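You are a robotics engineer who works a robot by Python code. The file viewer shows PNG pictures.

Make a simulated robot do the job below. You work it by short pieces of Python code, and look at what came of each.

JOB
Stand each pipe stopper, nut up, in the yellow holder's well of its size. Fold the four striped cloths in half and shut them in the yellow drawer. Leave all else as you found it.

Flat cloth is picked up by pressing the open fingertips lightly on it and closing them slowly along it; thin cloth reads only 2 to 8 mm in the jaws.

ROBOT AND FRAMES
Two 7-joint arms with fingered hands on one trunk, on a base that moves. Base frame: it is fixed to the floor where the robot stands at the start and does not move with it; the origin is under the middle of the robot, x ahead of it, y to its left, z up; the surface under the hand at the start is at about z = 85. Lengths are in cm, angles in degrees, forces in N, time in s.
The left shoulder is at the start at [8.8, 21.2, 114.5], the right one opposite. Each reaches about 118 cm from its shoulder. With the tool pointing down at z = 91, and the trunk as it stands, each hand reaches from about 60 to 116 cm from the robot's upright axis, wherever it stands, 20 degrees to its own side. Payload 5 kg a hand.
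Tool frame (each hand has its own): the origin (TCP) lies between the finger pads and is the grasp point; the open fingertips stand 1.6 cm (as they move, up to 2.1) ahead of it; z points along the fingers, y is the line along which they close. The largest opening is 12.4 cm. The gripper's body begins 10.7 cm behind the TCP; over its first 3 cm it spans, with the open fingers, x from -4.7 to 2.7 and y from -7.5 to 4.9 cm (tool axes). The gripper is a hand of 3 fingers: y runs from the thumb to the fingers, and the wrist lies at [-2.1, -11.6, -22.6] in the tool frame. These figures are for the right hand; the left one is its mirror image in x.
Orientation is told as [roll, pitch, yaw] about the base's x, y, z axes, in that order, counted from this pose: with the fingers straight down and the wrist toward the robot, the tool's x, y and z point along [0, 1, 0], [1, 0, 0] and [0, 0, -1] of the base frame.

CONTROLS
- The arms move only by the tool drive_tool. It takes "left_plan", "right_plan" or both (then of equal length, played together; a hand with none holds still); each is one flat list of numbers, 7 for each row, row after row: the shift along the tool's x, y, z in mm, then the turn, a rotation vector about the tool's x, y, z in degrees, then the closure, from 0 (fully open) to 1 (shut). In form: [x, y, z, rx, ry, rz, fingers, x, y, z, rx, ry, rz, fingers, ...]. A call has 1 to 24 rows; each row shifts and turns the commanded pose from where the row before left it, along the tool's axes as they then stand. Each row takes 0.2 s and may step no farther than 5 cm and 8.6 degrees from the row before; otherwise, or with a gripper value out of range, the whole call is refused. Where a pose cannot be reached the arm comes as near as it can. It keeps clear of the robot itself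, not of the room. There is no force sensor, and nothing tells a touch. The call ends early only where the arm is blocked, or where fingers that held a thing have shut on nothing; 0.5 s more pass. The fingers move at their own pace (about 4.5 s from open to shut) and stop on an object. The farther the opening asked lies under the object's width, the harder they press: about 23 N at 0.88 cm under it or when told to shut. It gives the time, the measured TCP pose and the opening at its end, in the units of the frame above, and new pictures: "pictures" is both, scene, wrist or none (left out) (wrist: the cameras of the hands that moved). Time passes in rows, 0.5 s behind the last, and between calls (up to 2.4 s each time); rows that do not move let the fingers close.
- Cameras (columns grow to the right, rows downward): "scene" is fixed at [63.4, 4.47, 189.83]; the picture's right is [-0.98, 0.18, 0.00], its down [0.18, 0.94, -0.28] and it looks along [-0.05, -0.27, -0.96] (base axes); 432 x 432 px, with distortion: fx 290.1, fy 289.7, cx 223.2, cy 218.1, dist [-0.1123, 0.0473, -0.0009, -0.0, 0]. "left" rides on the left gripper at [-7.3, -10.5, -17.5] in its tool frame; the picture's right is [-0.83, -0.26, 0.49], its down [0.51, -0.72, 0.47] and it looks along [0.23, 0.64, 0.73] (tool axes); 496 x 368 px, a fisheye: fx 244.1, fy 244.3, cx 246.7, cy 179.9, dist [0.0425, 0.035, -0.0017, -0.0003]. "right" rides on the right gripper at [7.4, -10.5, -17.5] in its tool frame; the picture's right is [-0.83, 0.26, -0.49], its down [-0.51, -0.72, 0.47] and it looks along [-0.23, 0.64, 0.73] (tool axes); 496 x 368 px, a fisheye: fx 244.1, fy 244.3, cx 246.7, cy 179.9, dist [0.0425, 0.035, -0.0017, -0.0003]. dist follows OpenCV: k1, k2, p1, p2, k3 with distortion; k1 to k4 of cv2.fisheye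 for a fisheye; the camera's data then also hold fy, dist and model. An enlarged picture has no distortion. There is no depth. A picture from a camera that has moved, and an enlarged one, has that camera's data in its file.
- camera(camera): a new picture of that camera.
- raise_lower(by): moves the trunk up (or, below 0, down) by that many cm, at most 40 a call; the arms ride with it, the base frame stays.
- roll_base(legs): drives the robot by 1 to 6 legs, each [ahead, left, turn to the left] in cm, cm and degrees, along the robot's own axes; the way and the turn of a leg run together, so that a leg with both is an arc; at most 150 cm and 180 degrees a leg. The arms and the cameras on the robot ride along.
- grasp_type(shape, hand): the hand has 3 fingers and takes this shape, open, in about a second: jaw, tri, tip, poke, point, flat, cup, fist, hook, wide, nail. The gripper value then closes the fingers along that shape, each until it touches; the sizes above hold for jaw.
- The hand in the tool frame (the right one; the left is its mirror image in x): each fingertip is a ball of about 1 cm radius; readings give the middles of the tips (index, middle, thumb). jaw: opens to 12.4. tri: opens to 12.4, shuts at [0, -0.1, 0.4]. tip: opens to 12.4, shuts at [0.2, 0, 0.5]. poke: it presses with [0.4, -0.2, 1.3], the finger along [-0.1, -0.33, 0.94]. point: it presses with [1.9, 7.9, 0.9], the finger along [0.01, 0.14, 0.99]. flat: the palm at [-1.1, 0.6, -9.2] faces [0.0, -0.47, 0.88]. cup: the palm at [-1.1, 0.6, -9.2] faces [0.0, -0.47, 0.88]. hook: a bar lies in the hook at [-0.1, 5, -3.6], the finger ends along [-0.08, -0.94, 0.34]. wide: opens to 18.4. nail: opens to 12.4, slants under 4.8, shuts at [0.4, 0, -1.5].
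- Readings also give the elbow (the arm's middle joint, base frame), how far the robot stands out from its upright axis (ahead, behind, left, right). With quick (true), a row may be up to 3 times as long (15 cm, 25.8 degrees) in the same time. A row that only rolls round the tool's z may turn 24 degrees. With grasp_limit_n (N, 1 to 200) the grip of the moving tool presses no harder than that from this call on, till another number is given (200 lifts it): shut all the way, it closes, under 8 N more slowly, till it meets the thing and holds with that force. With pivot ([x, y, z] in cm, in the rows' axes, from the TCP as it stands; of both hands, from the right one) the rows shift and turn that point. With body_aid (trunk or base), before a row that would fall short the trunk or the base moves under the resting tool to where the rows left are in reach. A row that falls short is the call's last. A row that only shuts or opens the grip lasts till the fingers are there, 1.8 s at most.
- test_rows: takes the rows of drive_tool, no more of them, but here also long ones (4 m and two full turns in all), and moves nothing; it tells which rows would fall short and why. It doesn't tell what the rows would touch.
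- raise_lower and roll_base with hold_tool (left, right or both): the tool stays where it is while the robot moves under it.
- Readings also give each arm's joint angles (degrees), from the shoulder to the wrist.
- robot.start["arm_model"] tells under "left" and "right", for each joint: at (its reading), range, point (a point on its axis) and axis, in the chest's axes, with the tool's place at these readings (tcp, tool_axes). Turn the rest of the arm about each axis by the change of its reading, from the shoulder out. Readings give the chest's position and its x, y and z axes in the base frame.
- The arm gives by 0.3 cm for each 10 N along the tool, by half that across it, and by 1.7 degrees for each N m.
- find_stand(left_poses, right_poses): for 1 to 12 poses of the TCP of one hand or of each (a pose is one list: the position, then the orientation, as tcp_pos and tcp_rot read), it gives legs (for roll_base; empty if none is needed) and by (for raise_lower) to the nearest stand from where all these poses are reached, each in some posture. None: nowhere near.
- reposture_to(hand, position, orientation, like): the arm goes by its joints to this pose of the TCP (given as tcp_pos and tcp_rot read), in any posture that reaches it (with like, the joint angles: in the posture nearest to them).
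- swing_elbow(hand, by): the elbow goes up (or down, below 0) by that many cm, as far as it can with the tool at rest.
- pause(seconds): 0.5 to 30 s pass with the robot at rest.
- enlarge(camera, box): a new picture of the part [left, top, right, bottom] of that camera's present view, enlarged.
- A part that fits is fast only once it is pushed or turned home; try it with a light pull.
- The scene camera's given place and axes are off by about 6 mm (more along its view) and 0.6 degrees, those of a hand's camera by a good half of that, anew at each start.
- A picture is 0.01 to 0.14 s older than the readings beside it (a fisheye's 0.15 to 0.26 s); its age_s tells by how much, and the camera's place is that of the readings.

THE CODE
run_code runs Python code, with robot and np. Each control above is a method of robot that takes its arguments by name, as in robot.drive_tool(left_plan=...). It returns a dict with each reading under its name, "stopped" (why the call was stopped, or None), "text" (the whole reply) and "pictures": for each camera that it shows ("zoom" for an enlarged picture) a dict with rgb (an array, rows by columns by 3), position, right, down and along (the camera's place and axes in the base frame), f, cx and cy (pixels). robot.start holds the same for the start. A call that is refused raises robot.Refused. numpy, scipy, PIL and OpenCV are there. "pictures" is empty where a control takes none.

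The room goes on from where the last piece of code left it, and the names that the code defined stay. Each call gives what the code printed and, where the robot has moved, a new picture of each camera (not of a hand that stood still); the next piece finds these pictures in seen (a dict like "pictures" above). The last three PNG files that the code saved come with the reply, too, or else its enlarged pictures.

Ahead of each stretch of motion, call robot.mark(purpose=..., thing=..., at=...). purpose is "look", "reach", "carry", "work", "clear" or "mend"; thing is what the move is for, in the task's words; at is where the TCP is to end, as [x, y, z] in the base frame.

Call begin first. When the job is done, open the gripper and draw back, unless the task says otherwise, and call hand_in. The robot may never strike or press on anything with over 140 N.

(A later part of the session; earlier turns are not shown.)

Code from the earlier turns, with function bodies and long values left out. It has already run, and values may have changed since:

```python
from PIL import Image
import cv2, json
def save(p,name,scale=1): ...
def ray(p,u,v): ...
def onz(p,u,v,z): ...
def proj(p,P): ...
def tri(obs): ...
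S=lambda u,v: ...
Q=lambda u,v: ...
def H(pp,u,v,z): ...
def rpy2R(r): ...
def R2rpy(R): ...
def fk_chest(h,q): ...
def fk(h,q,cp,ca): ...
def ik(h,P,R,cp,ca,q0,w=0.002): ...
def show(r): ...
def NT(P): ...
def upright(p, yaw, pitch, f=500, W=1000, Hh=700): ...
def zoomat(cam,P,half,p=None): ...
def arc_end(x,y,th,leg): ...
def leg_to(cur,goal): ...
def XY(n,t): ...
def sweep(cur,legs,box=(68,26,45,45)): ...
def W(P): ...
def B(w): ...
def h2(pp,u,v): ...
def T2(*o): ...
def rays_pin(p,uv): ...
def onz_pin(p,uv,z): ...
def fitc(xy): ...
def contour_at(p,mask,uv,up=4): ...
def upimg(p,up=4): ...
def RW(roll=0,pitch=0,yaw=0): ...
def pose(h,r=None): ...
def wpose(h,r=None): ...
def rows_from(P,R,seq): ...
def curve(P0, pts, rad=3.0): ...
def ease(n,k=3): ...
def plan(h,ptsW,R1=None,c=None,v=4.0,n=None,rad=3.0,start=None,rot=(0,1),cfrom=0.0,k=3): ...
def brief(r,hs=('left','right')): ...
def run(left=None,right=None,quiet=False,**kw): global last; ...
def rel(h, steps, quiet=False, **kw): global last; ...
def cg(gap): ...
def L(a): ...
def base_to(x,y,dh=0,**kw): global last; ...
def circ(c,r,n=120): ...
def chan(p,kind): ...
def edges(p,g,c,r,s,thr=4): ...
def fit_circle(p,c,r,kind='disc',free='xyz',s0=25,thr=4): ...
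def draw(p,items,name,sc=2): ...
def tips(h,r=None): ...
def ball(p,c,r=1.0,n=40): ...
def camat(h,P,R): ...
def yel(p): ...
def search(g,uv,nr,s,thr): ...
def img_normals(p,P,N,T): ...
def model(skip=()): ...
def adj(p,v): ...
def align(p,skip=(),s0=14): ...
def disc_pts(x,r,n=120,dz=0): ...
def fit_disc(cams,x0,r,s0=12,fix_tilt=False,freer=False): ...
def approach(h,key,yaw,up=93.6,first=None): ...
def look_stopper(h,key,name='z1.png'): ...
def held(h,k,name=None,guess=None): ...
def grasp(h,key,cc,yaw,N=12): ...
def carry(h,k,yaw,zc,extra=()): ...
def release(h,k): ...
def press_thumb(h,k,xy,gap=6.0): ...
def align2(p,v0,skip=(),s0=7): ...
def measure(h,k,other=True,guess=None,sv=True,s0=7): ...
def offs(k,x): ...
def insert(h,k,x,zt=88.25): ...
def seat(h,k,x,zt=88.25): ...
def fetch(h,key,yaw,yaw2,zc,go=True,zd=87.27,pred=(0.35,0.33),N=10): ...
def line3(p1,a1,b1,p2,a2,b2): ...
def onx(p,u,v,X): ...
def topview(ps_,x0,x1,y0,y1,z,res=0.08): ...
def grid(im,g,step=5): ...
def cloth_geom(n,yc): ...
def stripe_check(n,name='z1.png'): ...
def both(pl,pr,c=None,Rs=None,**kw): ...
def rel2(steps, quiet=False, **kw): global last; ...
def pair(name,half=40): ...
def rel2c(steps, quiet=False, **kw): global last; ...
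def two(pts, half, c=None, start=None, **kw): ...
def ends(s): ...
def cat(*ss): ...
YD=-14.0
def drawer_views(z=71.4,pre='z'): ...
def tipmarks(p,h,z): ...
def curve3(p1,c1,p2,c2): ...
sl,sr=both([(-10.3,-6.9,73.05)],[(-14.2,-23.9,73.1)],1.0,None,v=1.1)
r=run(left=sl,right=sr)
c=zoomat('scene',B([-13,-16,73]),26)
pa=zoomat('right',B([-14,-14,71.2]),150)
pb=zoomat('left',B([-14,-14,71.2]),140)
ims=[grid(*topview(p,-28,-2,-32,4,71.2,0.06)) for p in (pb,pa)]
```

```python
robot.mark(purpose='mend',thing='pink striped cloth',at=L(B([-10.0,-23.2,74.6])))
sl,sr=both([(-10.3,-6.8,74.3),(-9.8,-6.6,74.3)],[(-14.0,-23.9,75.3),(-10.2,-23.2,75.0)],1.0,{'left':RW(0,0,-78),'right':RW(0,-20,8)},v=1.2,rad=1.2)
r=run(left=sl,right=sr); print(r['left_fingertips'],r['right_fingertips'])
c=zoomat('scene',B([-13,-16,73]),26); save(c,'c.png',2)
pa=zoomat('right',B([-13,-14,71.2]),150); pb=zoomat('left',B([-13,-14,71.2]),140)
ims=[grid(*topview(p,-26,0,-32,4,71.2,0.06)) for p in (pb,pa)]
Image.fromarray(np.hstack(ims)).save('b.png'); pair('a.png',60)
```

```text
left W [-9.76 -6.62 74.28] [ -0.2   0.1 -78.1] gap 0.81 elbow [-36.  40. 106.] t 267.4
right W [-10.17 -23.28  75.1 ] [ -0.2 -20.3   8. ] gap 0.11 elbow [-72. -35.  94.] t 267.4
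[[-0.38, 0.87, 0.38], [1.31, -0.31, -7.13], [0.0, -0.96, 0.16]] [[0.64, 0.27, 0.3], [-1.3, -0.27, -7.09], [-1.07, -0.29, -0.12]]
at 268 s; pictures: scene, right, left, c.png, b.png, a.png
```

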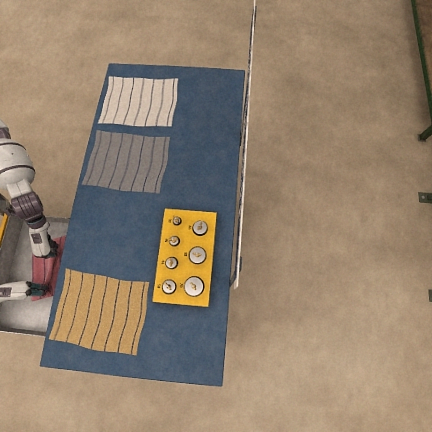

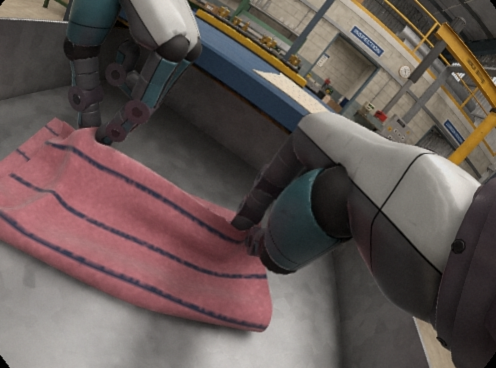

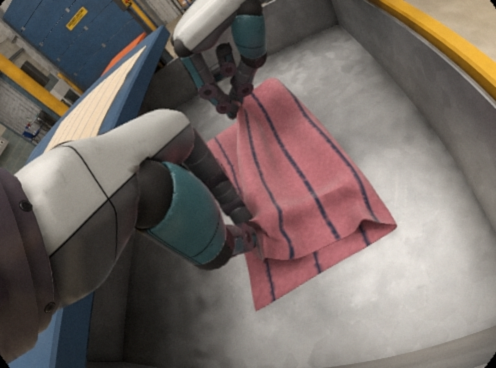

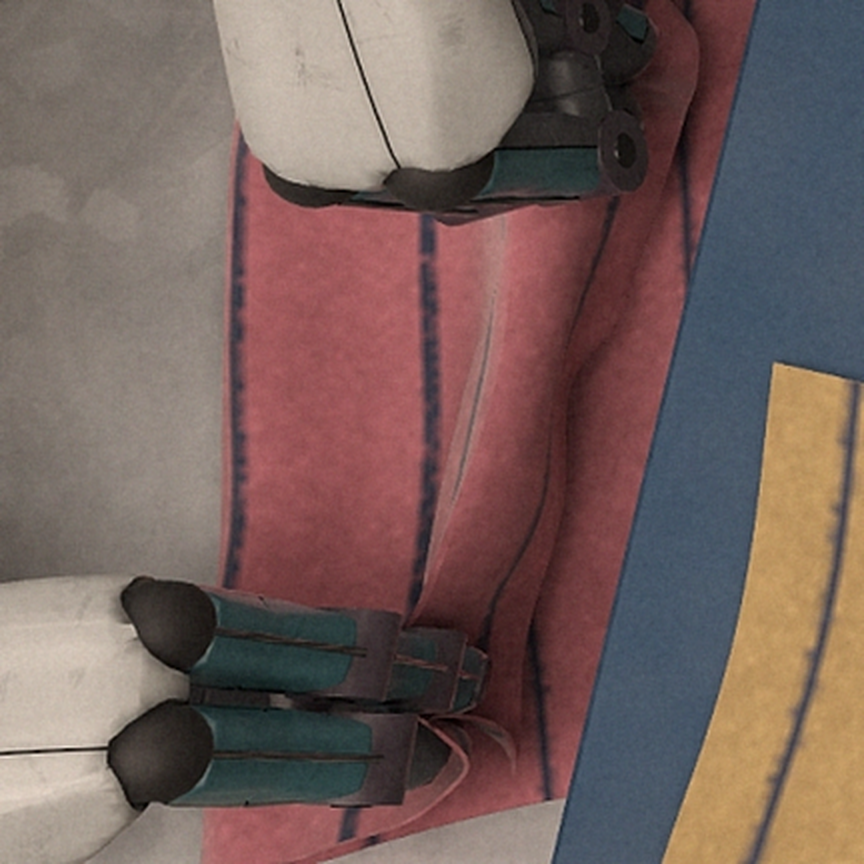

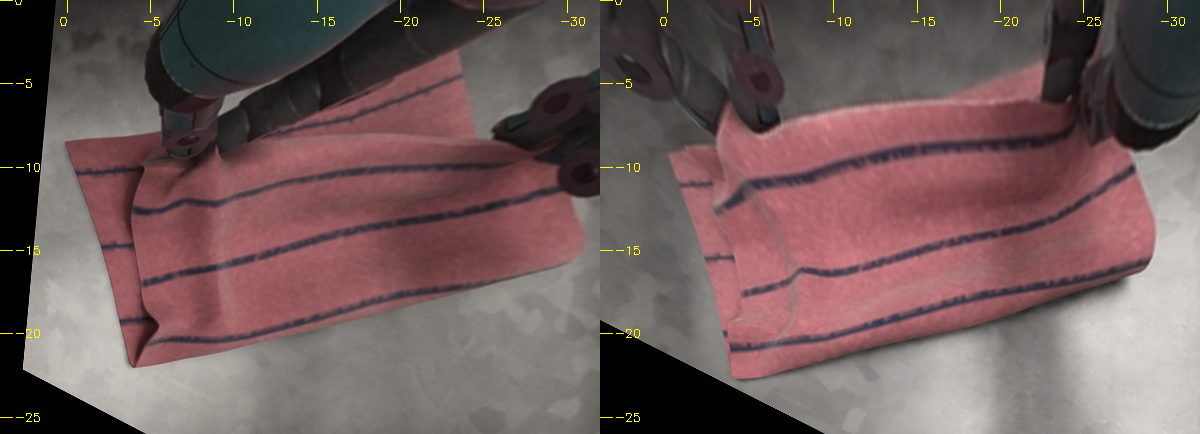

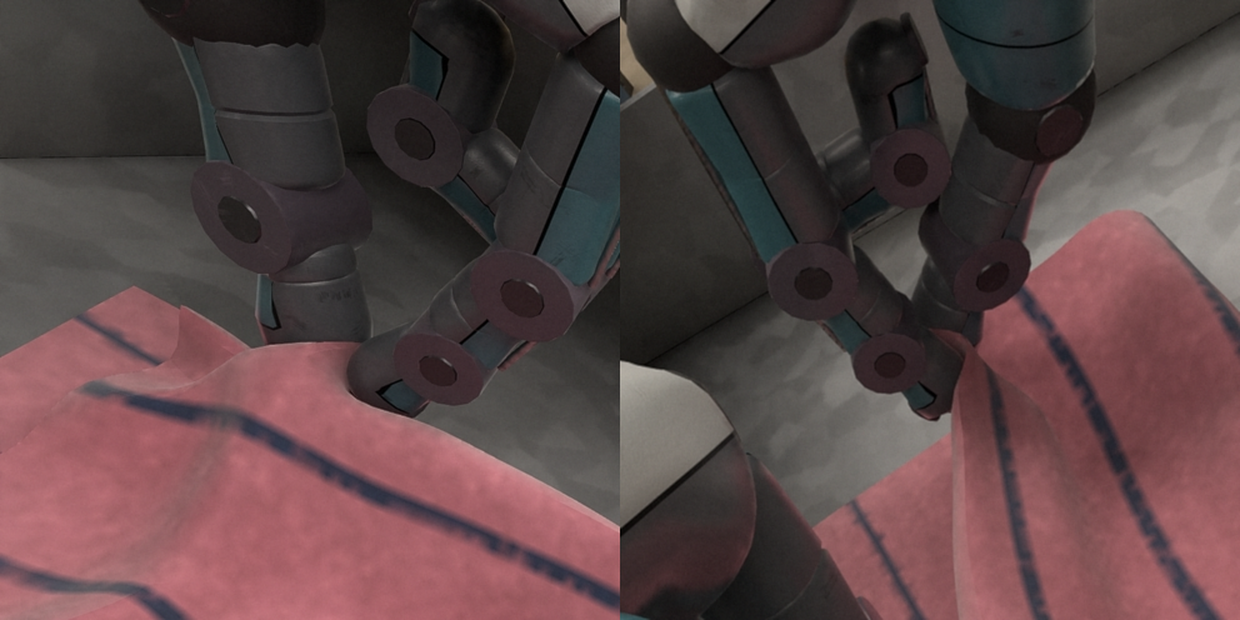

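```python
robot.mark(purpose='clear',thing='pink striped cloth',at=L(B([-9.0,-23.0,74.3])))
RR=RW(0,-20,8)
sr=plan('right',[(-10.2,-23.2,73.7)],RR,1.0,n=2)
sr+=[(B([-9.9,-23.15,73.7]),RR,cg(1.5)),(B([-9.5,-23.1,73.9]),RR,cg(2.7)),(B([-9.0,-23.0,74.1]),RR,cg(3.8)),(B([-9.0,-23.0,74.1]),RR,cg(4.2))]
r=run(right=sr); print(r['right_fingertips'])
c=zoomat('scene',B([-13,-16,73]),26); save(c,'c.png',2)
a=zoomat('left',pose('right')[0],50); b=zoomat('right',pose('right')[0],80); Image.fromarray(np.hstack([a['rgb'],b['rgb']])).resize((1400,700),Image.LANCZOS).save('a.png')
```

```text
right W [ -9.04 -22.91  74.03] [  0.4 -19.8   7.8] gap 3.7 elbow [-71. -35.  94.] t 269.8
[[0.06, 3.04, 0.49], [-1.35, -0.38, -5.67], [0.02, -3.1, 0.39]]
at 270 s; pictures: scene, right, c.png, a.png
```

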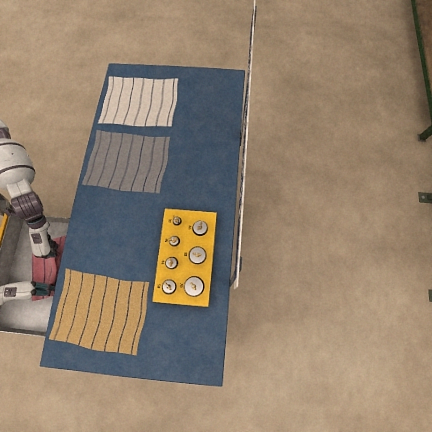

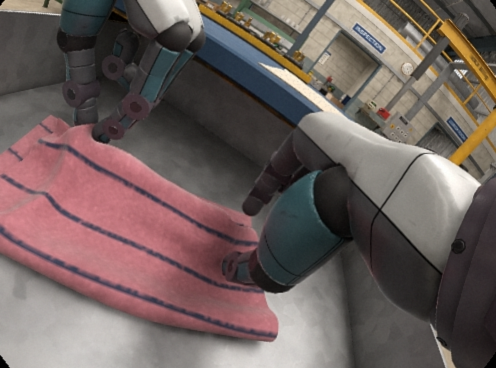

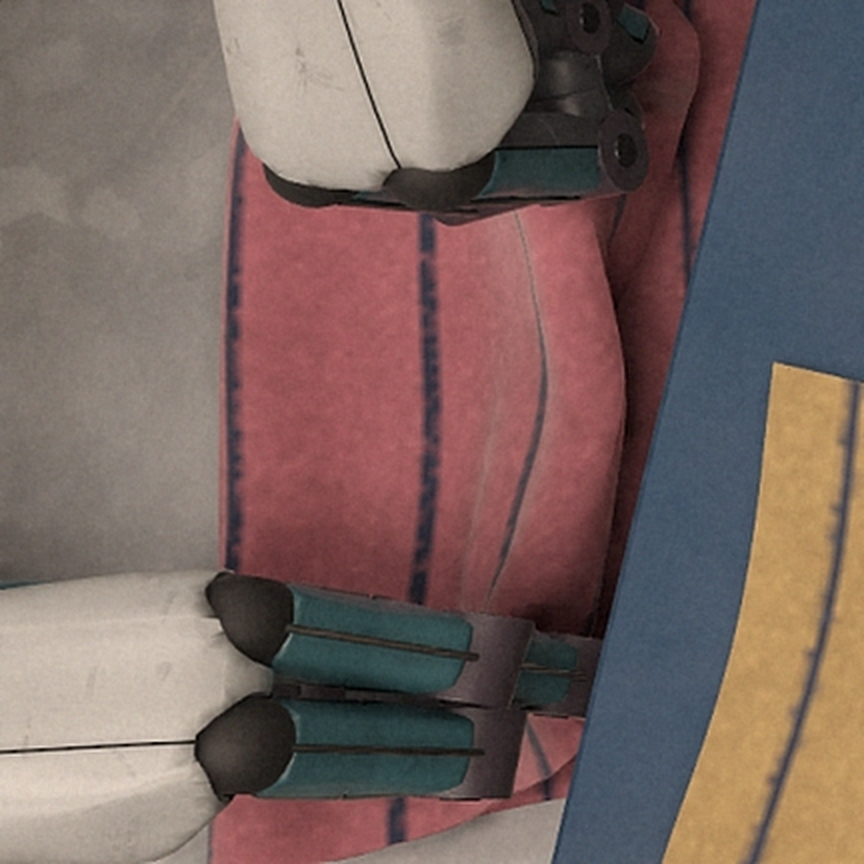

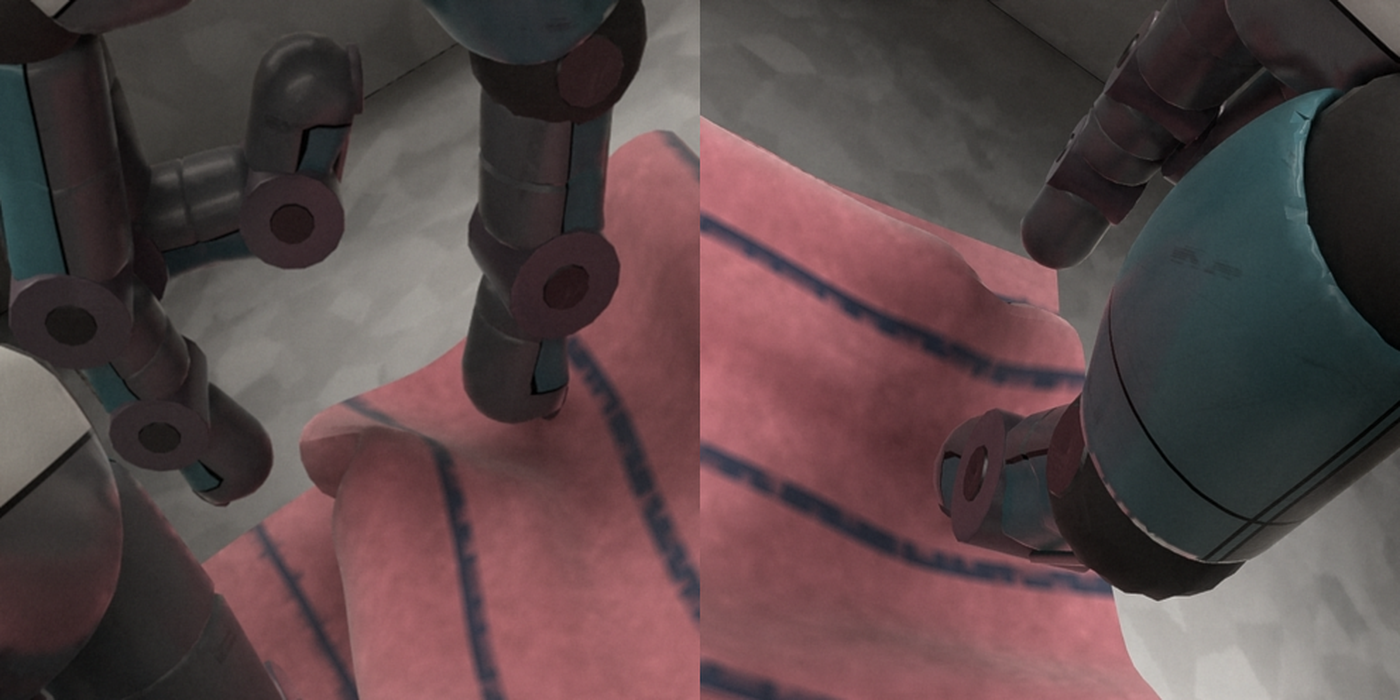

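```python
robot.mark(purpose='mend',thing='pink striped cloth',at=L(B([-20.3,-5.3,77.0])))
Pl,Rl=pose('left')
sl=[(Pl,Rl,cg(2.0)),(Pl,Rl,cg(3.6))]
sl+=plan('left',[(-10.5,-6.4,78.3),(-20.0,-5.3,78.0)],RW(-2,0,7),cg(3.6),rad=2.5,rot=(0.15,1))
n=len(sl)
Pr,Rr=pose('right')
sr=plan('right',[(-10.0,-23.3,78.3),(-16.3,-25.6,78.0)],RW(2,-0.5,14),cg(3.4),n=n,rad=2.5,rot=(0.15,1))
print(n)
r=run(left=sl,right=sr)
pa=zoomat('right',B([-14,-14,71.2]),140); pb=zoomat('left',B([-14,-14,71.2]),140); c=zoomat('scene',B([-14,YD,72]),45)
ims=[grid(*topview(p,-26,0,-32,4,71.2,0.06)) for p in (pb,pa)]
Image.fromarray(np.hstack(ims)).save('b.png'); save(c,'c.png',2)
```

```text
18
left W [-19.93  -5.31  77.96] [-2.1  0.   7.1] gap 3.81 elbow [-49.  37.  95.] t 273.9
right W [-16.22 -25.64  78.06] [ 1.9 -0.6 14.2] gap 3.53 elbow [-70. -43. 100.] t 273.9
at 274 s; pictures: scene, right, left, b.png, c.png
```

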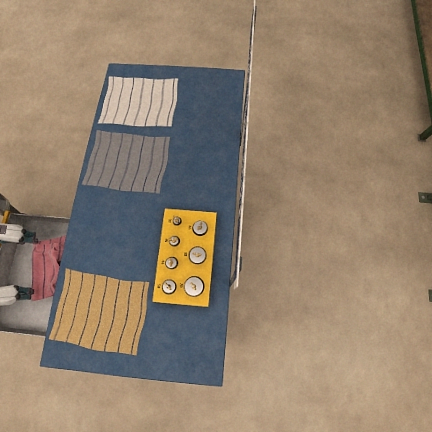

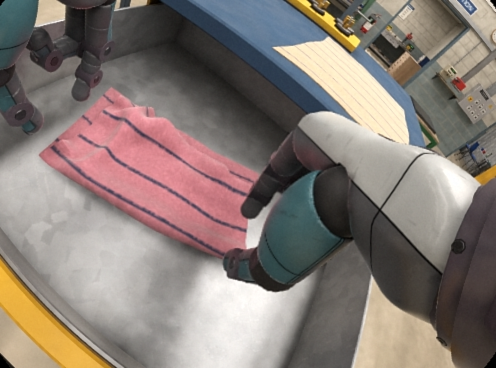

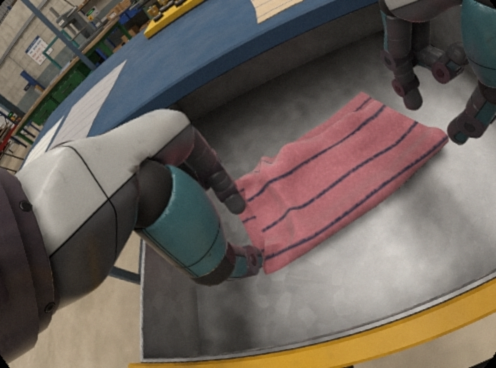

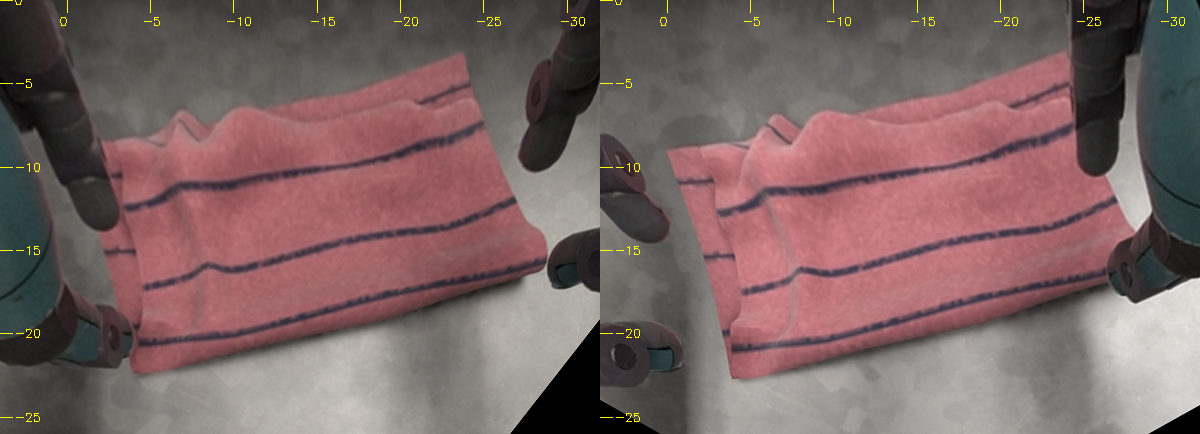

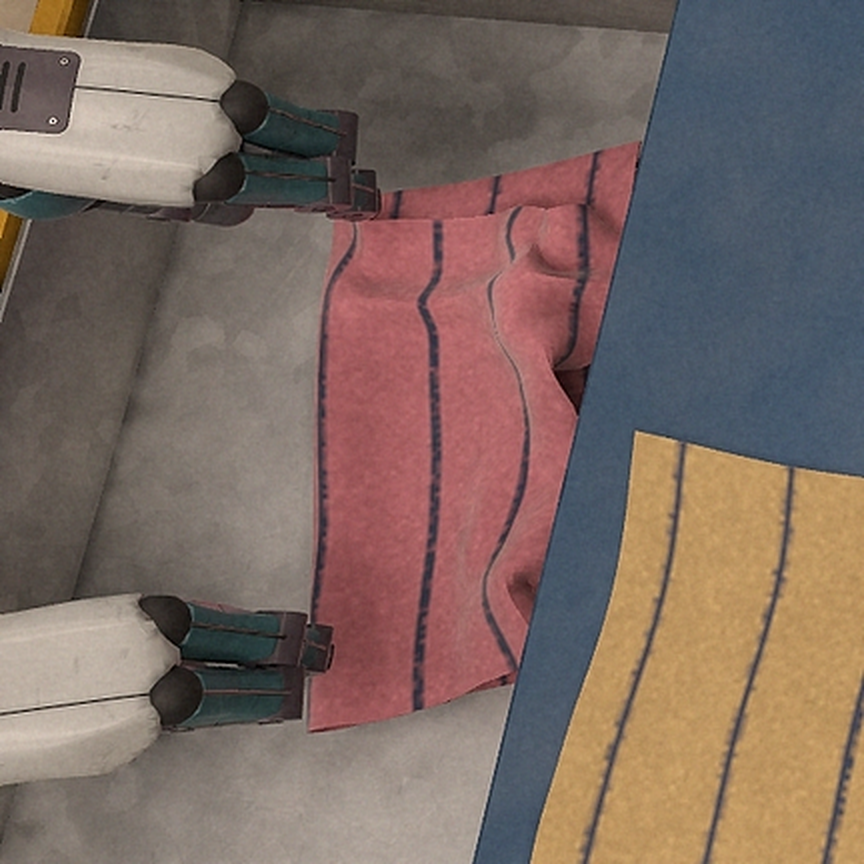

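```python
def marks(p,h,tgt,z,yaw=None):
    T=tips(h); P=pose(h)[0]; out=[]; t_=np.linspace(0,2*np.pi,40); G=B([tgt[0],tgt[1],0])
    for i in (0,2):
        c_=T[i]-P+G; c_[2]=z; out.append((proj(p,c_+np.c_[np.cos(t_),np.sin(t_),0*t_]),(0,255,0)))
    return out
TL=(-21.5,-5.4); TR=(-17.1,-25.9)
a=zoomat('left',B([*TL,71.2]),70); b=zoomat('right',B([*TR,71.2]),70); a2=zoomat('right',B([*TL,71.2]),36); b2=zoomat('left',B([*TR,71.2]),36)
draw(a,marks(a,'left',TL,71.1),'t1.png',1.4); draw(a2,marks(a2,'left',TL,71.1),'t2.png',1.4); draw(b,marks(b,'right',TR,71.1),'t3.png',1.4); draw(b2,marks(b2,'right',TR,71.1),'t4.png',1.4)
Image.fromarray(np.hstack([np.array(Image.open(f)) for f in ('t1.png','t2.png')])).save('a.png'); Image.fromarray(np.hstack([np.array(Image.open(f)) for f in ('t3.png','t4.png')])).save('b.png')
import os
for f in ('t1.png','t2.png','t3.png','t4.png'): os.remove(f)
```

```text
at 274 s; pictures: a.png, b.png
```

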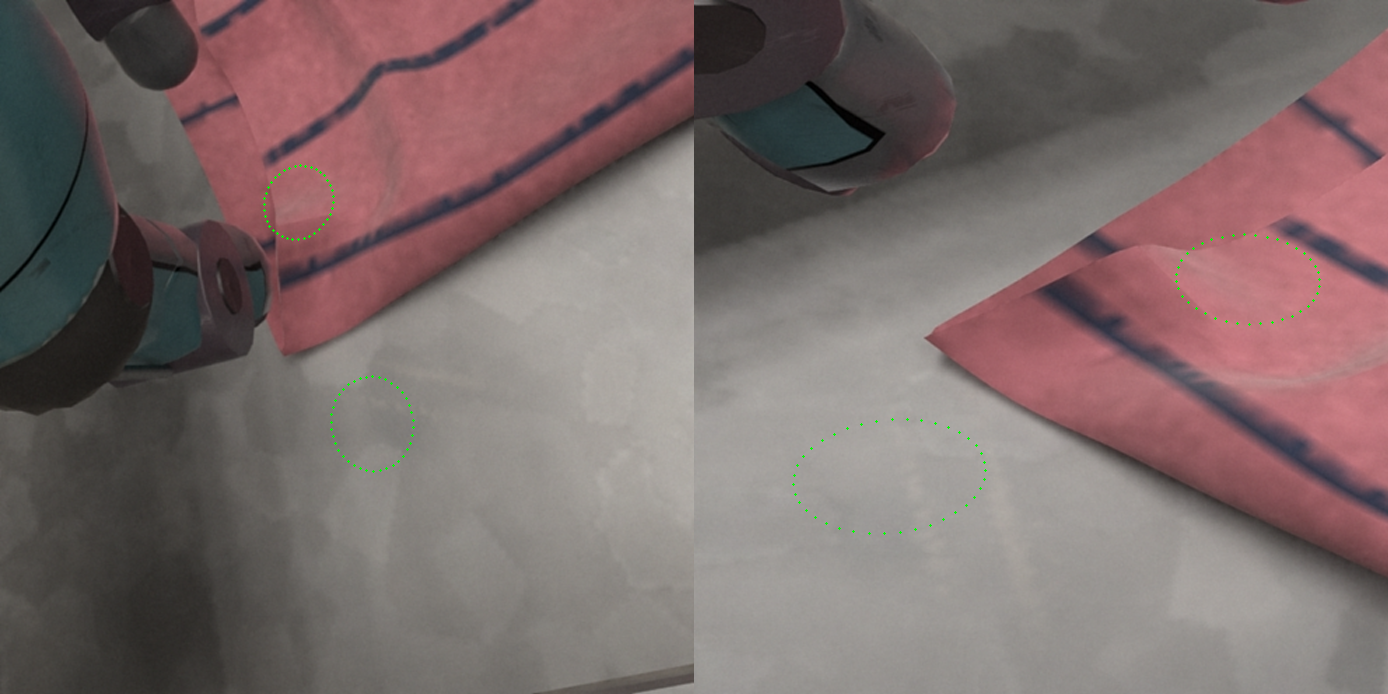

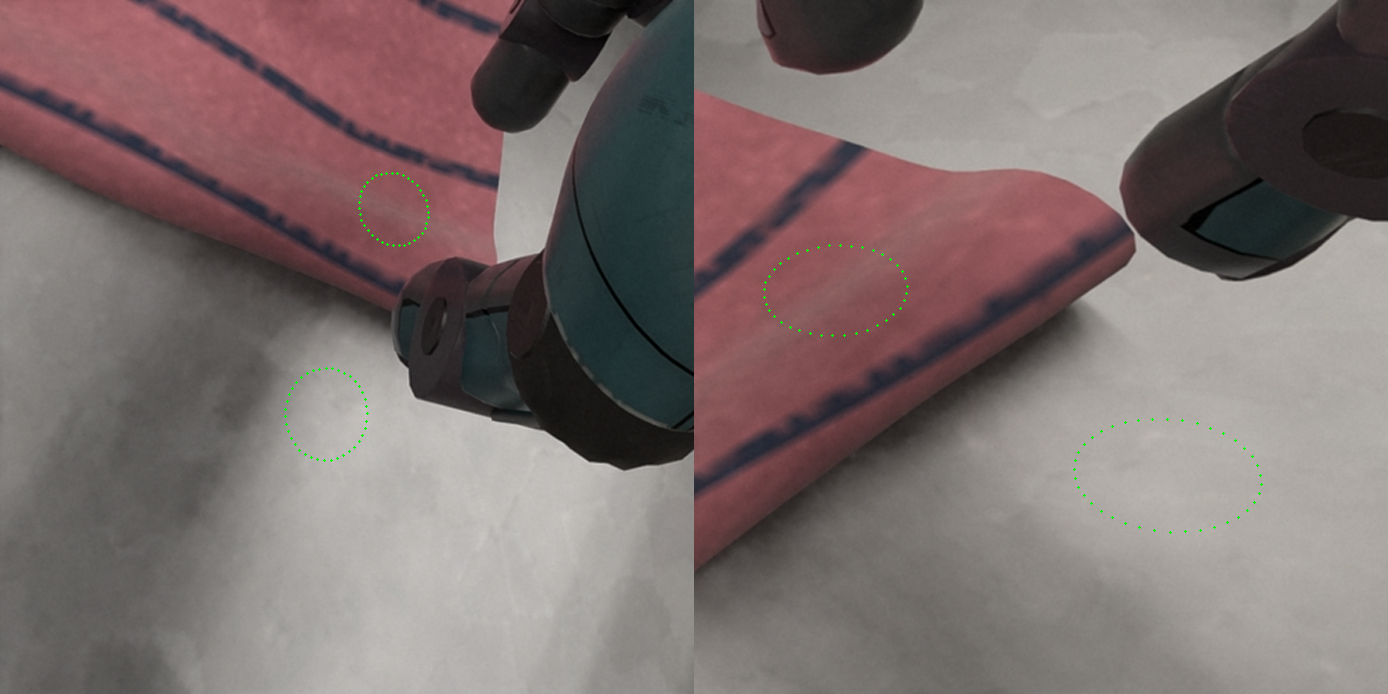

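```python
k=2/1.4
print('R s5 end',T2((b,498*k,182*k),(b2,(858-694)*k,146*k)),T2((b,498*k,182*k),(b2,(858-694)*k,146*k),(c,418,711)))
print('R s4 end',T2((b2,(1126-694)*k,226*k),(c,310,731)))
print('R floor end',W(H(b2,(1075-694)*k,302*k,70.9)))
print('L nose',T2((a,285*k,355*k),(a2,(925-694)*k,338*k)),'L s4',T2((a,279*k,280*k),(a2,(1040-694)*k,288*k)),'L s5',T2((a,267*k,161*k),(a2,(1280-694)*k,222*k)))
print('L bottom s3',W(H(a2,(1088-694)*k,235*k,71.0)))
```

```text
R s5 end (array([-11.87, -27.  ,  71.08]), array([0.05, 0.05])) (array([-12.22, -26.79,  71.58]), array([0.11, 0.08, 0.04]))
R s4 end (array([-16.35, -27.94,  72.46]), array([0.02, 0.02]))
R floor end [-16.45 -27.57  70.9 ]
L nose (array([-22.68,  -4.24,  71.71]), array([0.14, 0.14])) L s4 (array([-21.29,  -4.85,  72.65]), array([0.19, 0.19])) L s5 (array([-17.72,  -4.87,  71.81]), array([0.1, 0.1]))
L bottom s3 [-19.85  -3.15  71.  ]
at 274 s; pictures: none, as the robot has not moved
```

```python
TL=(-21.7,-5.8); TR=(-16.55,-26.4)
robot.mark(purpose='mend',thing='pink striped cloth',at=L(B([*TR,72.5])))
Rs={'left':RW(-2,-2.5,3),'right':RW(2,-2.5,14)}
sl,sr=both([(*TL,76.5),(*TL,72.25)],[(*TR,76.5),(*TR,72.5)],cg(3.3),Rs,v=1.8,rad=1.5,rot=(0,0.6))
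r=run(left=sl,right=sr); print(r['left_fingertips'],r['right_fingertips'])
r=rel2c([((0,0,0,cg(g)),(0,0,0,cg(g))) for g in (2.8,2.3,1.8)]); print(r['left_fingertips'],r['right_fingertips'])
pair('a.png',45)
```

```text
left W [-21.73  -5.79  72.29] [-1.9 -2.6  3.2] gap 3.33 elbow [-51.  38.  94.] t 275.6
right W [-16.66 -26.35  72.53] [ 2.2 -2.1 13.7] gap 3.25 elbow [-71. -42.  99.] t 275.6
[[-0.25, 2.64, 0.48], [1.3, -0.4, -5.79], [0.04, -2.68, 0.28]] [[0.1, 2.71, 0.51], [-1.35, -0.42, -5.63], [0.04, -2.61, 0.27]]
left W [-21.72  -5.77  72.24] [-1.9 -2.6  3.2] gap 1.6 elbow [-51.  38.  94.] t 276.9
right W [-16.64 -26.37  72.44] [ 2.2 -2.1 13.7] gap 1.46 elbow [-71. -42.  99.] t 276.9
[[-0.39, 0.93, 0.17], [1.24, -0.48, -6.79], [-0.04, -0.88, 0.16]] [[0.39, 0.96, 0.21], [-1.26, -0.43, -6.8], [0.06, -1.11, 0.11]]
at 277 s; pictures: scene, right, left, a.png
```

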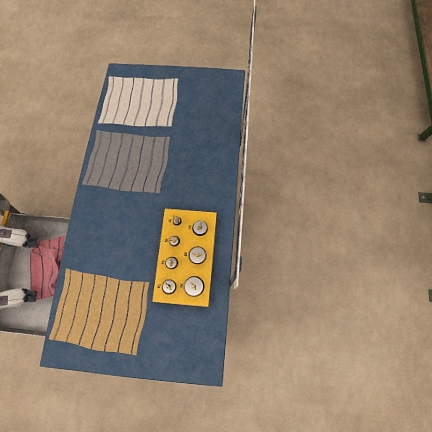

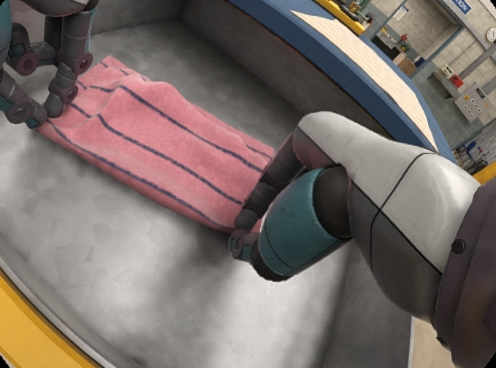

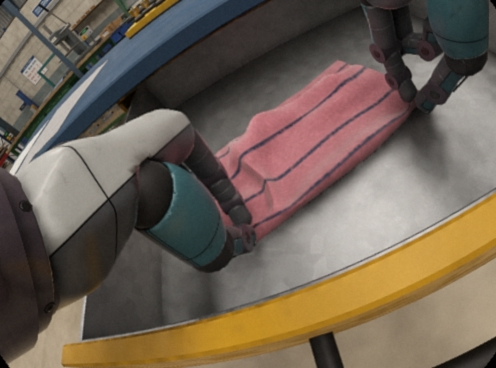

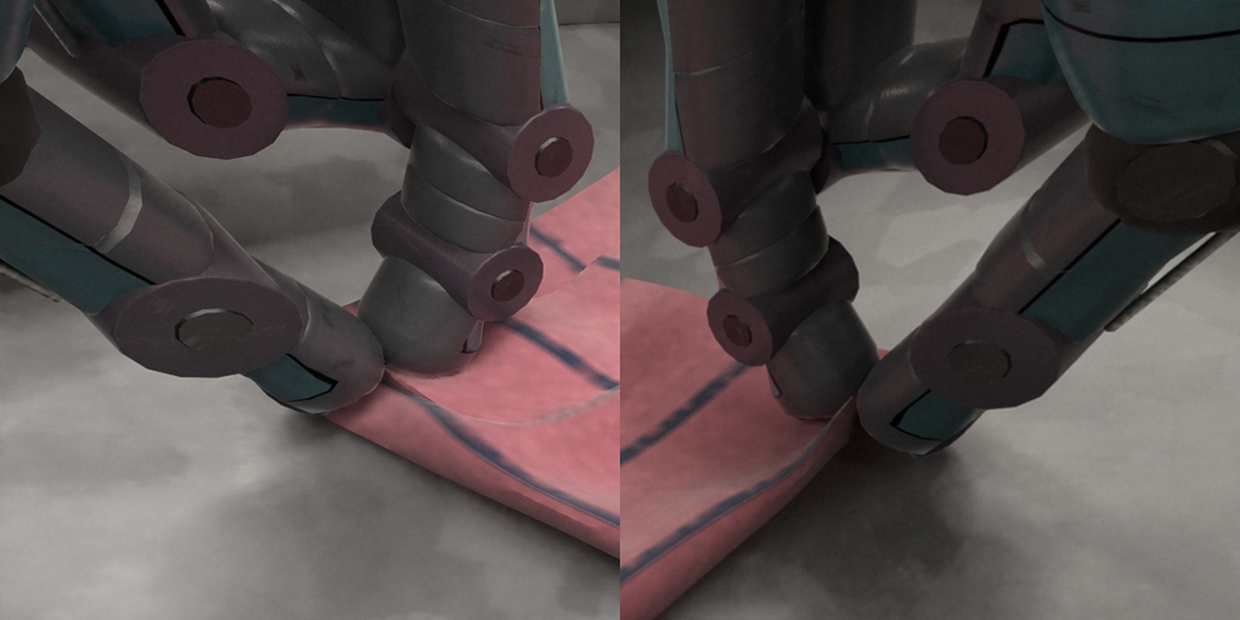

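```python
Rs={'left':RW(-2,-1.3,3),'right':RW(2,-1.3,14)}
Pl,Rl=pose('left'); Pr,Rr=pose('right'); up=np.array([0,0,1.])
sl=[(Pl+0.4*up,Rl,cg(2.6)),(Pl+1.8*up,Rs['left'],cg(3.6)),(B([-20.6,-5.8,74.8]),Rs['left'],cg(4.6)),(B([-20.6,-5.8,74.8]),Rs['left'],cg(4.6))]
sr=[(Pr+0.4*up,Rr,cg(2.6)),(Pr+1.8*up,Rs['right'],cg(3.6)),(B([-15.5,-26.1,75.0]),Rs['right'],cg(4.6)),(B([-15.5,-26.1,75.0]),Rs['right'],cg(4.6))]
r=run(left=sl,right=sr); print(r['left_fingertips'],r['right_fingertips'])
def spots(TL,TR,z=71.1,h1=75,h2=40):
    a=zoomat('left',B([*TL,z]),h1); b=zoomat('right',B([*TR,z]),h1); a2=zoomat('right',B([*TL,z]),h2); b2=zoomat('left',B([*TR,z]),h2)
    def dr(p,items):
        im=cv2.resize(p['rgb'],None,fx=1.4,fy=1.4,interpolation=cv2.INTER_CUBIC).copy()
        for pts,col in items:
            for u,v in (np.asarray(pts)+0.5)*1.4-0.5:
                if abs(u)<5000 and abs(v)<5000: cv2.circle(im,(int(round(u)),int(round(v))),1,col,-1)
        out=np.zeros((695,695,3),np.uint8); out[:im.shape[0],:im.shape[1]]=im[:695,:695]; return out
    Image.fromarray(np.hstack([dr(a,marks(a,'left',TL,z)),dr(a2,marks(a2,'left',TL,z))])).save('a.png')
    Image.fromarray(np.hstack([dr(b,marks(b,'right',TR,z)),dr(b2,marks(b2,'right',TR,z))])).save('b.png')
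    return a,a2,b,b2
a,a2,b,b2=spots((-20.6,-5.8),(-15.5,-26.1))
```

```text
left W [-20.67  -5.81  74.8 ] [-1.9 -1.3  2.7] gap 4.51 elbow [-49.  38.  94.] t 278.9
right W [-15.5  -26.1   75.02] [ 1.7 -1.5 14.2] gap 4.51 elbow [-70. -42.  99.] t 278.9
[[-0.09, 3.23, 0.5], [1.36, -0.41, -5.66], [-0.02, -3.45, 0.31]] [[0.09, 3.17, 0.49], [-1.3, -0.4, -5.79], [-0.09, -3.35, 0.35]]
at 279 s; pictures: scene, right, left, a.png, b.png
```

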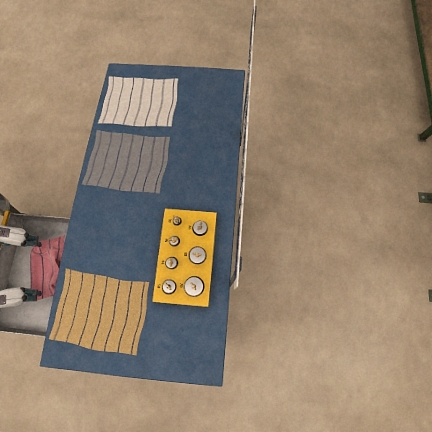

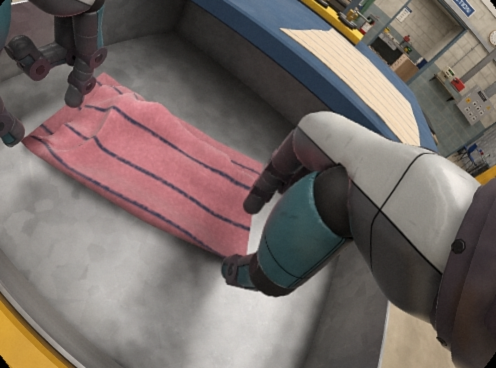

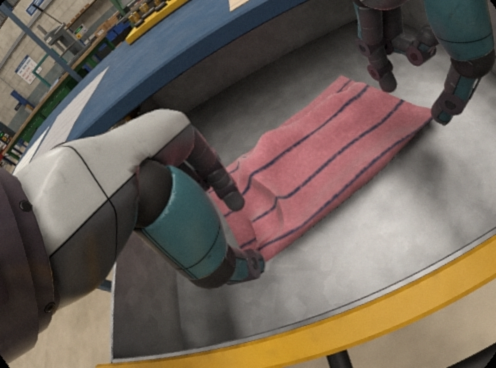

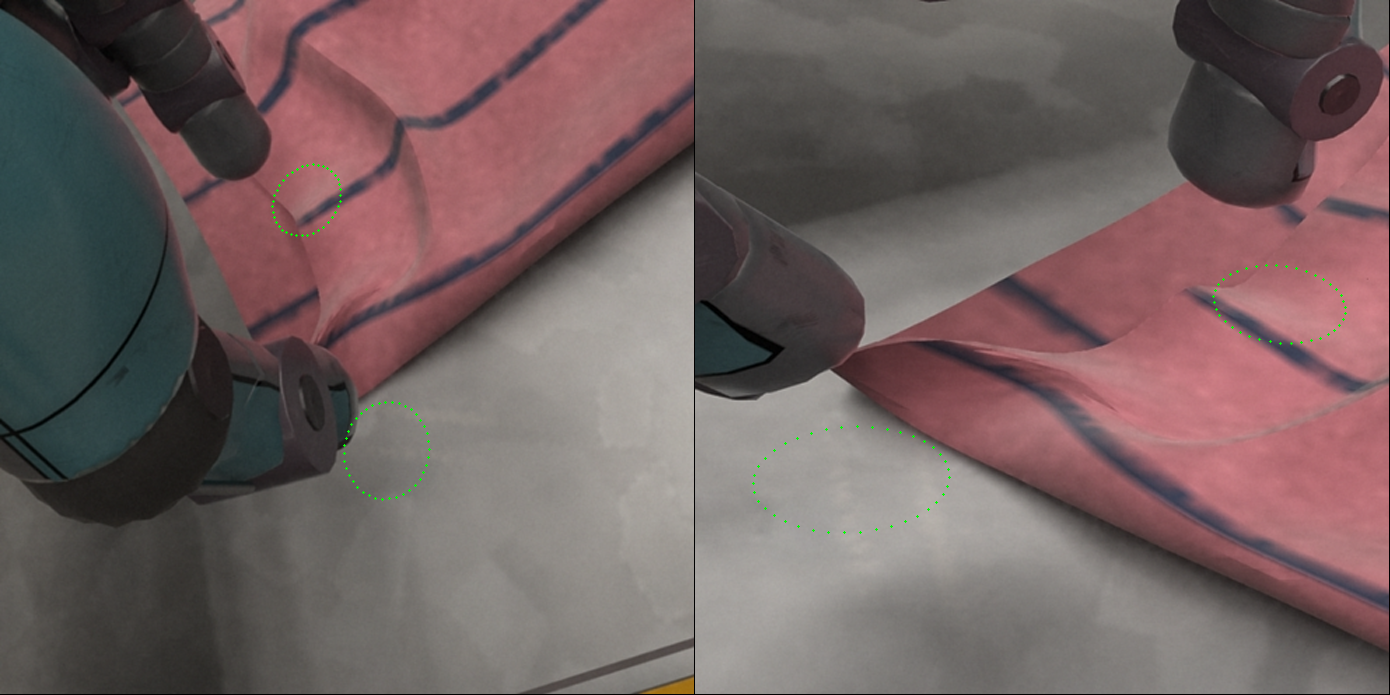

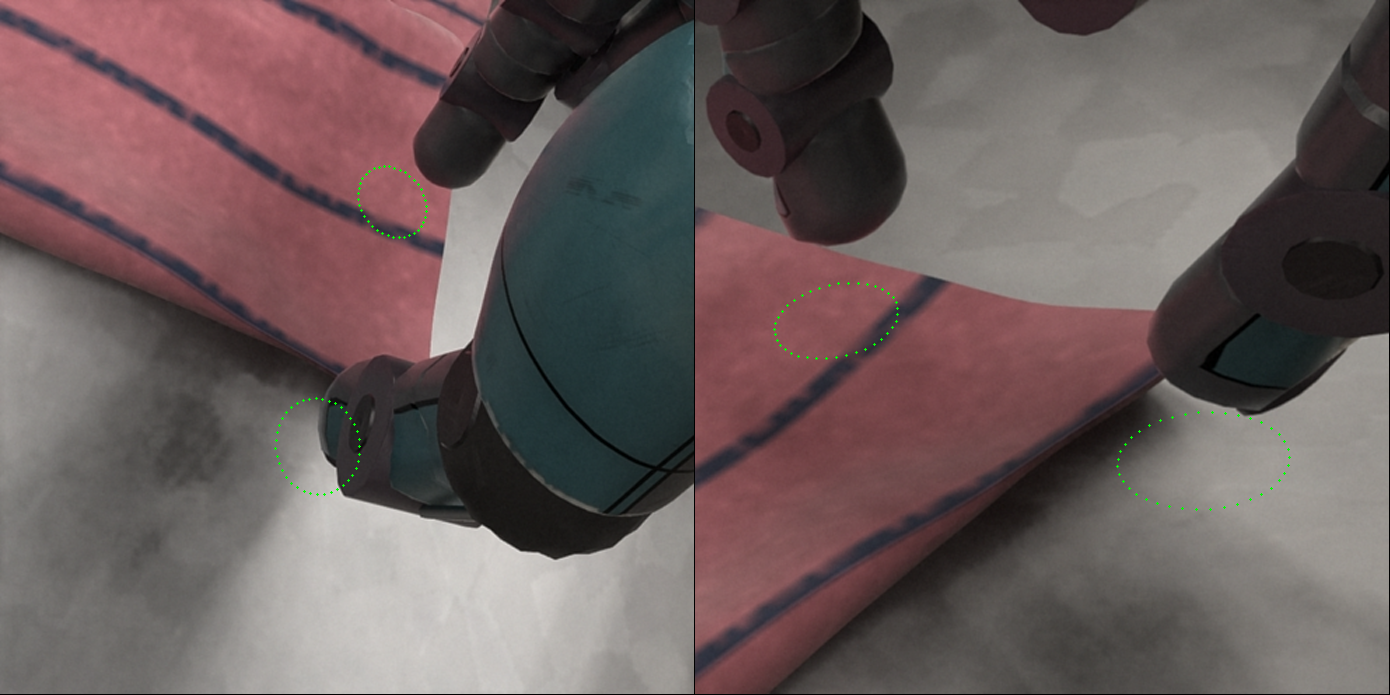

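```python
TL=(-20.65,-6.0); TR=(-15.75,-26.45)
sl,sr=both([(*TL,73.5),(*TL,71.8)],[(*TR,73.8),(*TR,72.1)],cg(4.4),Rs,v=1.3,rad=1)
r=run(left=sl,right=sr); print(r['left_fingertips'],r['right_fingertips'])
r=rel2c([((0,0,0,cg(g)),(0,0,0,cg(g))) for g in (4.0,3.6,3.2)]); print(r['left_fingertips'],r['right_fingertips'])
pair('a.png',45)
```

```text
left W [-20.67  -6.03  72.17] [-2.  -1.3  3.2] gap 4.56 elbow [-50.  37.  94.] t 280.1
right W [-15.77 -26.4   72.47] [ 2.1 -1.3 14. ] gap 4.51 elbow [-70. -41.  98.] t 280.1
[[-0.09, 3.23, 0.5], [1.36, -0.41, -5.66], [0.02, -3.17, 0.37]] [[0.09, 3.17, 0.49], [-1.3, -0.4, -5.79], [-0.11, -3.16, 0.27]]
left W [-20.63  -6.02  72.06] [-2.1 -1.4  3.2] gap 2.69 elbow [-50.  37.  94.] t 282.1
right W [-15.74 -26.41  72.35] [ 2.1 -1.4 14. ] gap 2.49 elbow [-70. -41.  98.] t 282.1
[[-0.2, 1.84, 0.34], [1.36, -0.53, -6.67], [-0.09, -1.78, 0.21]] [[0.31, 1.67, 0.32], [-1.26, -0.41, -6.61], [0.08, -1.61, 0.24]]
at 282 s; pictures: scene, right, left, a.png
```

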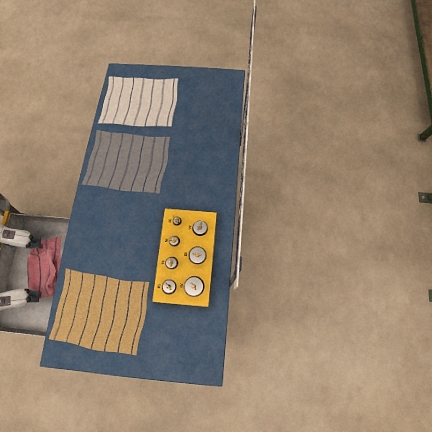

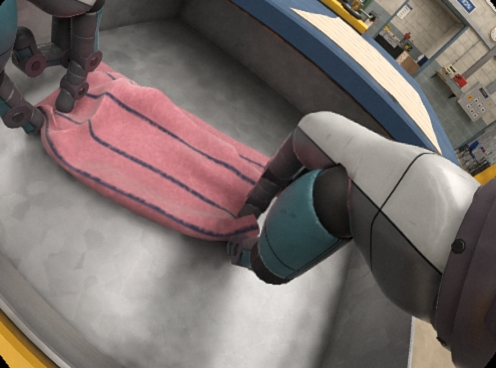

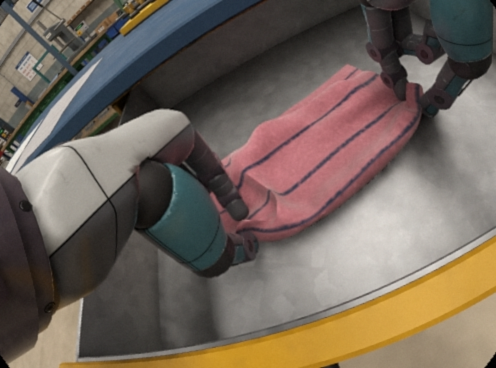

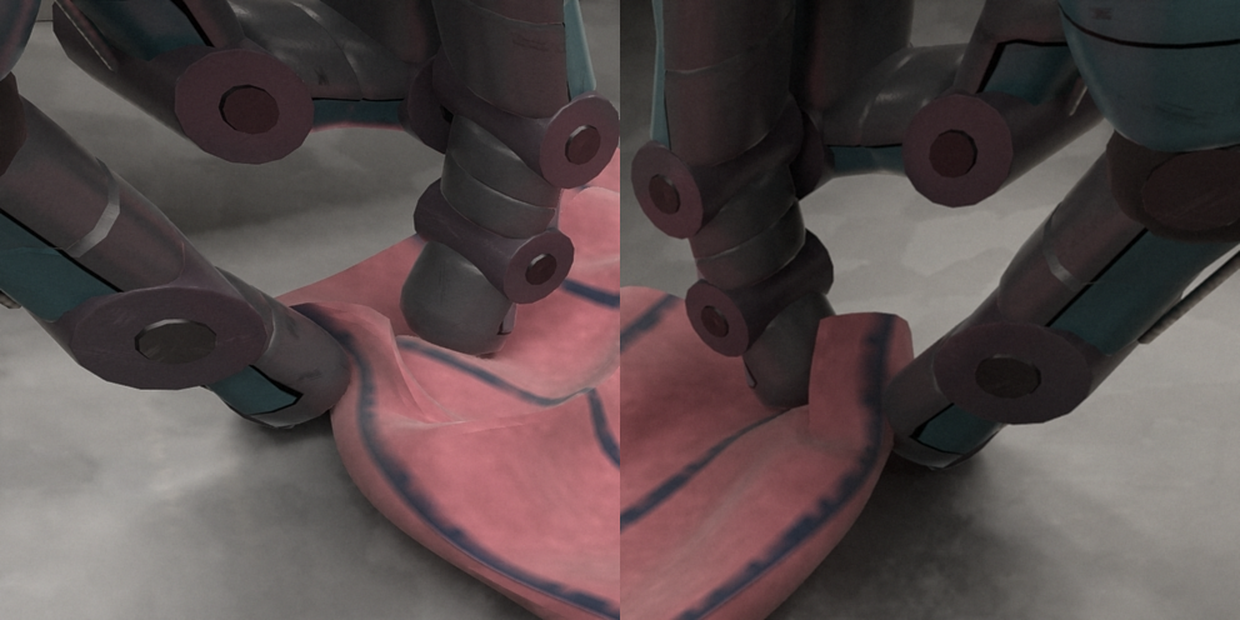

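```python
r=rel2c([((0,0,0,cg(2.4)),(0,0,0.2,cg(2.4))),((0,0,0.15,cg(1.6)),(0,0,0.2,cg(1.6)))],quiet=True); print(r['left_fingertips'],r['right_fingertips'])
r=rel2c([((0,0,0,1.0),(0,0,0,1.0))],grasp_limit_n=12); print(r['left_fingertips'],r['right_fingertips'])
pair('a.png',45)
```

```text
[[-0.25, 1.23, 0.31], [1.16, -0.4, -6.86], [-0.04, -0.95, 0.09]] [[0.19, 1.92, 0.45], [-1.24, -0.45, -5.73], [-0.05, -1.9, 0.33]]
left W [-20.62  -5.97  72.15] [-2.1 -1.3  3.2] gap 1.06 elbow [-50.  37.  94.] t 284.3
right W [-15.74 -26.4   72.59] [ 2.1 -1.2 14. ] gap 1.37 elbow [-70. -41.  98.] t 284.3
[[-0.31, 1.21, 0.41], [1.17, -0.25, -7.11], [-0.03, -0.93, 0.29]] [[0.33, 1.11, 0.31], [-1.27, -0.5, -6.55], [0.14, -0.96, 0.06]]
at 284 s; pictures: scene, right, left, a.png
```

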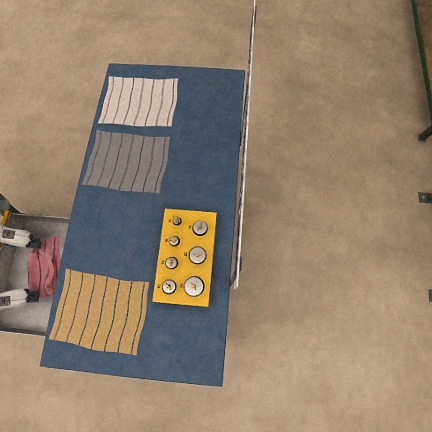

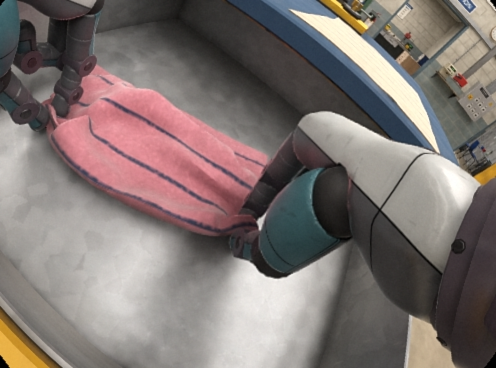

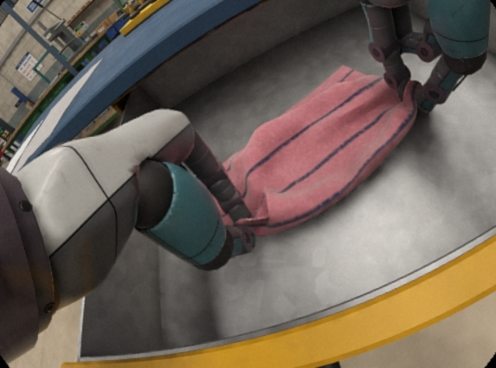

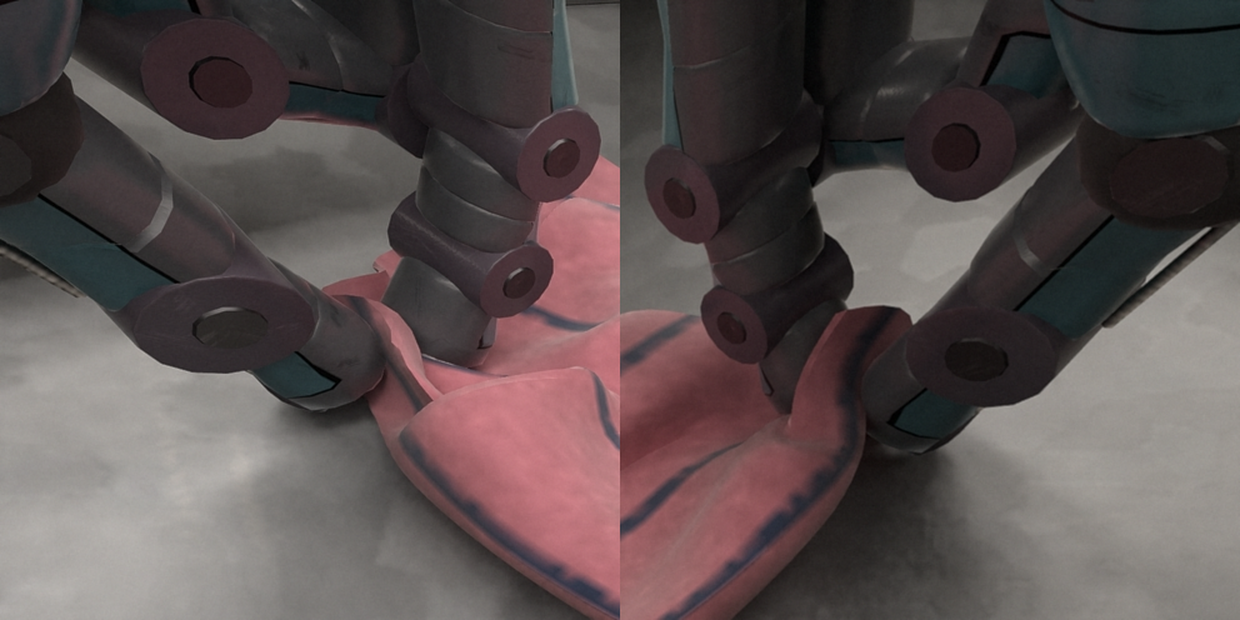

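```python
robot.mark(purpose='mend',thing='pink striped cloth',at=L(B([-10,-25.6,90.5])))
sl,sr=both([(-20.2,-5.9,75.5),(-18.0,-5.5,79)],[(-15.4,-26.3,76.0),(-13.6,-26.0,79.4)],1.0,None,v=1.5)
r=run(left=sl,right=sr); print(r['left_fingertips'],r['right_fingertips'])
pair('a.png',60)
```

```text
left W [-18.    -5.53  78.75] [-2.  -1.2  3.3] gap 0.95 elbow [-47.  37.  96.] t 286.3
right W [-13.64 -26.02  79.31] [ 2.2 -1.2 14. ] gap 1.01 elbow [-67. -43. 100.] t 286.3
[[-0.31, 1.21, 0.41], [1.19, -0.19, -7.11], [-0.03, -0.93, 0.29]] [[0.26, 1.08, 0.38], [-1.35, -0.29, -7.2], [0.03, -0.97, 0.17]]
at 286 s; pictures: scene, right, left, a.png
```

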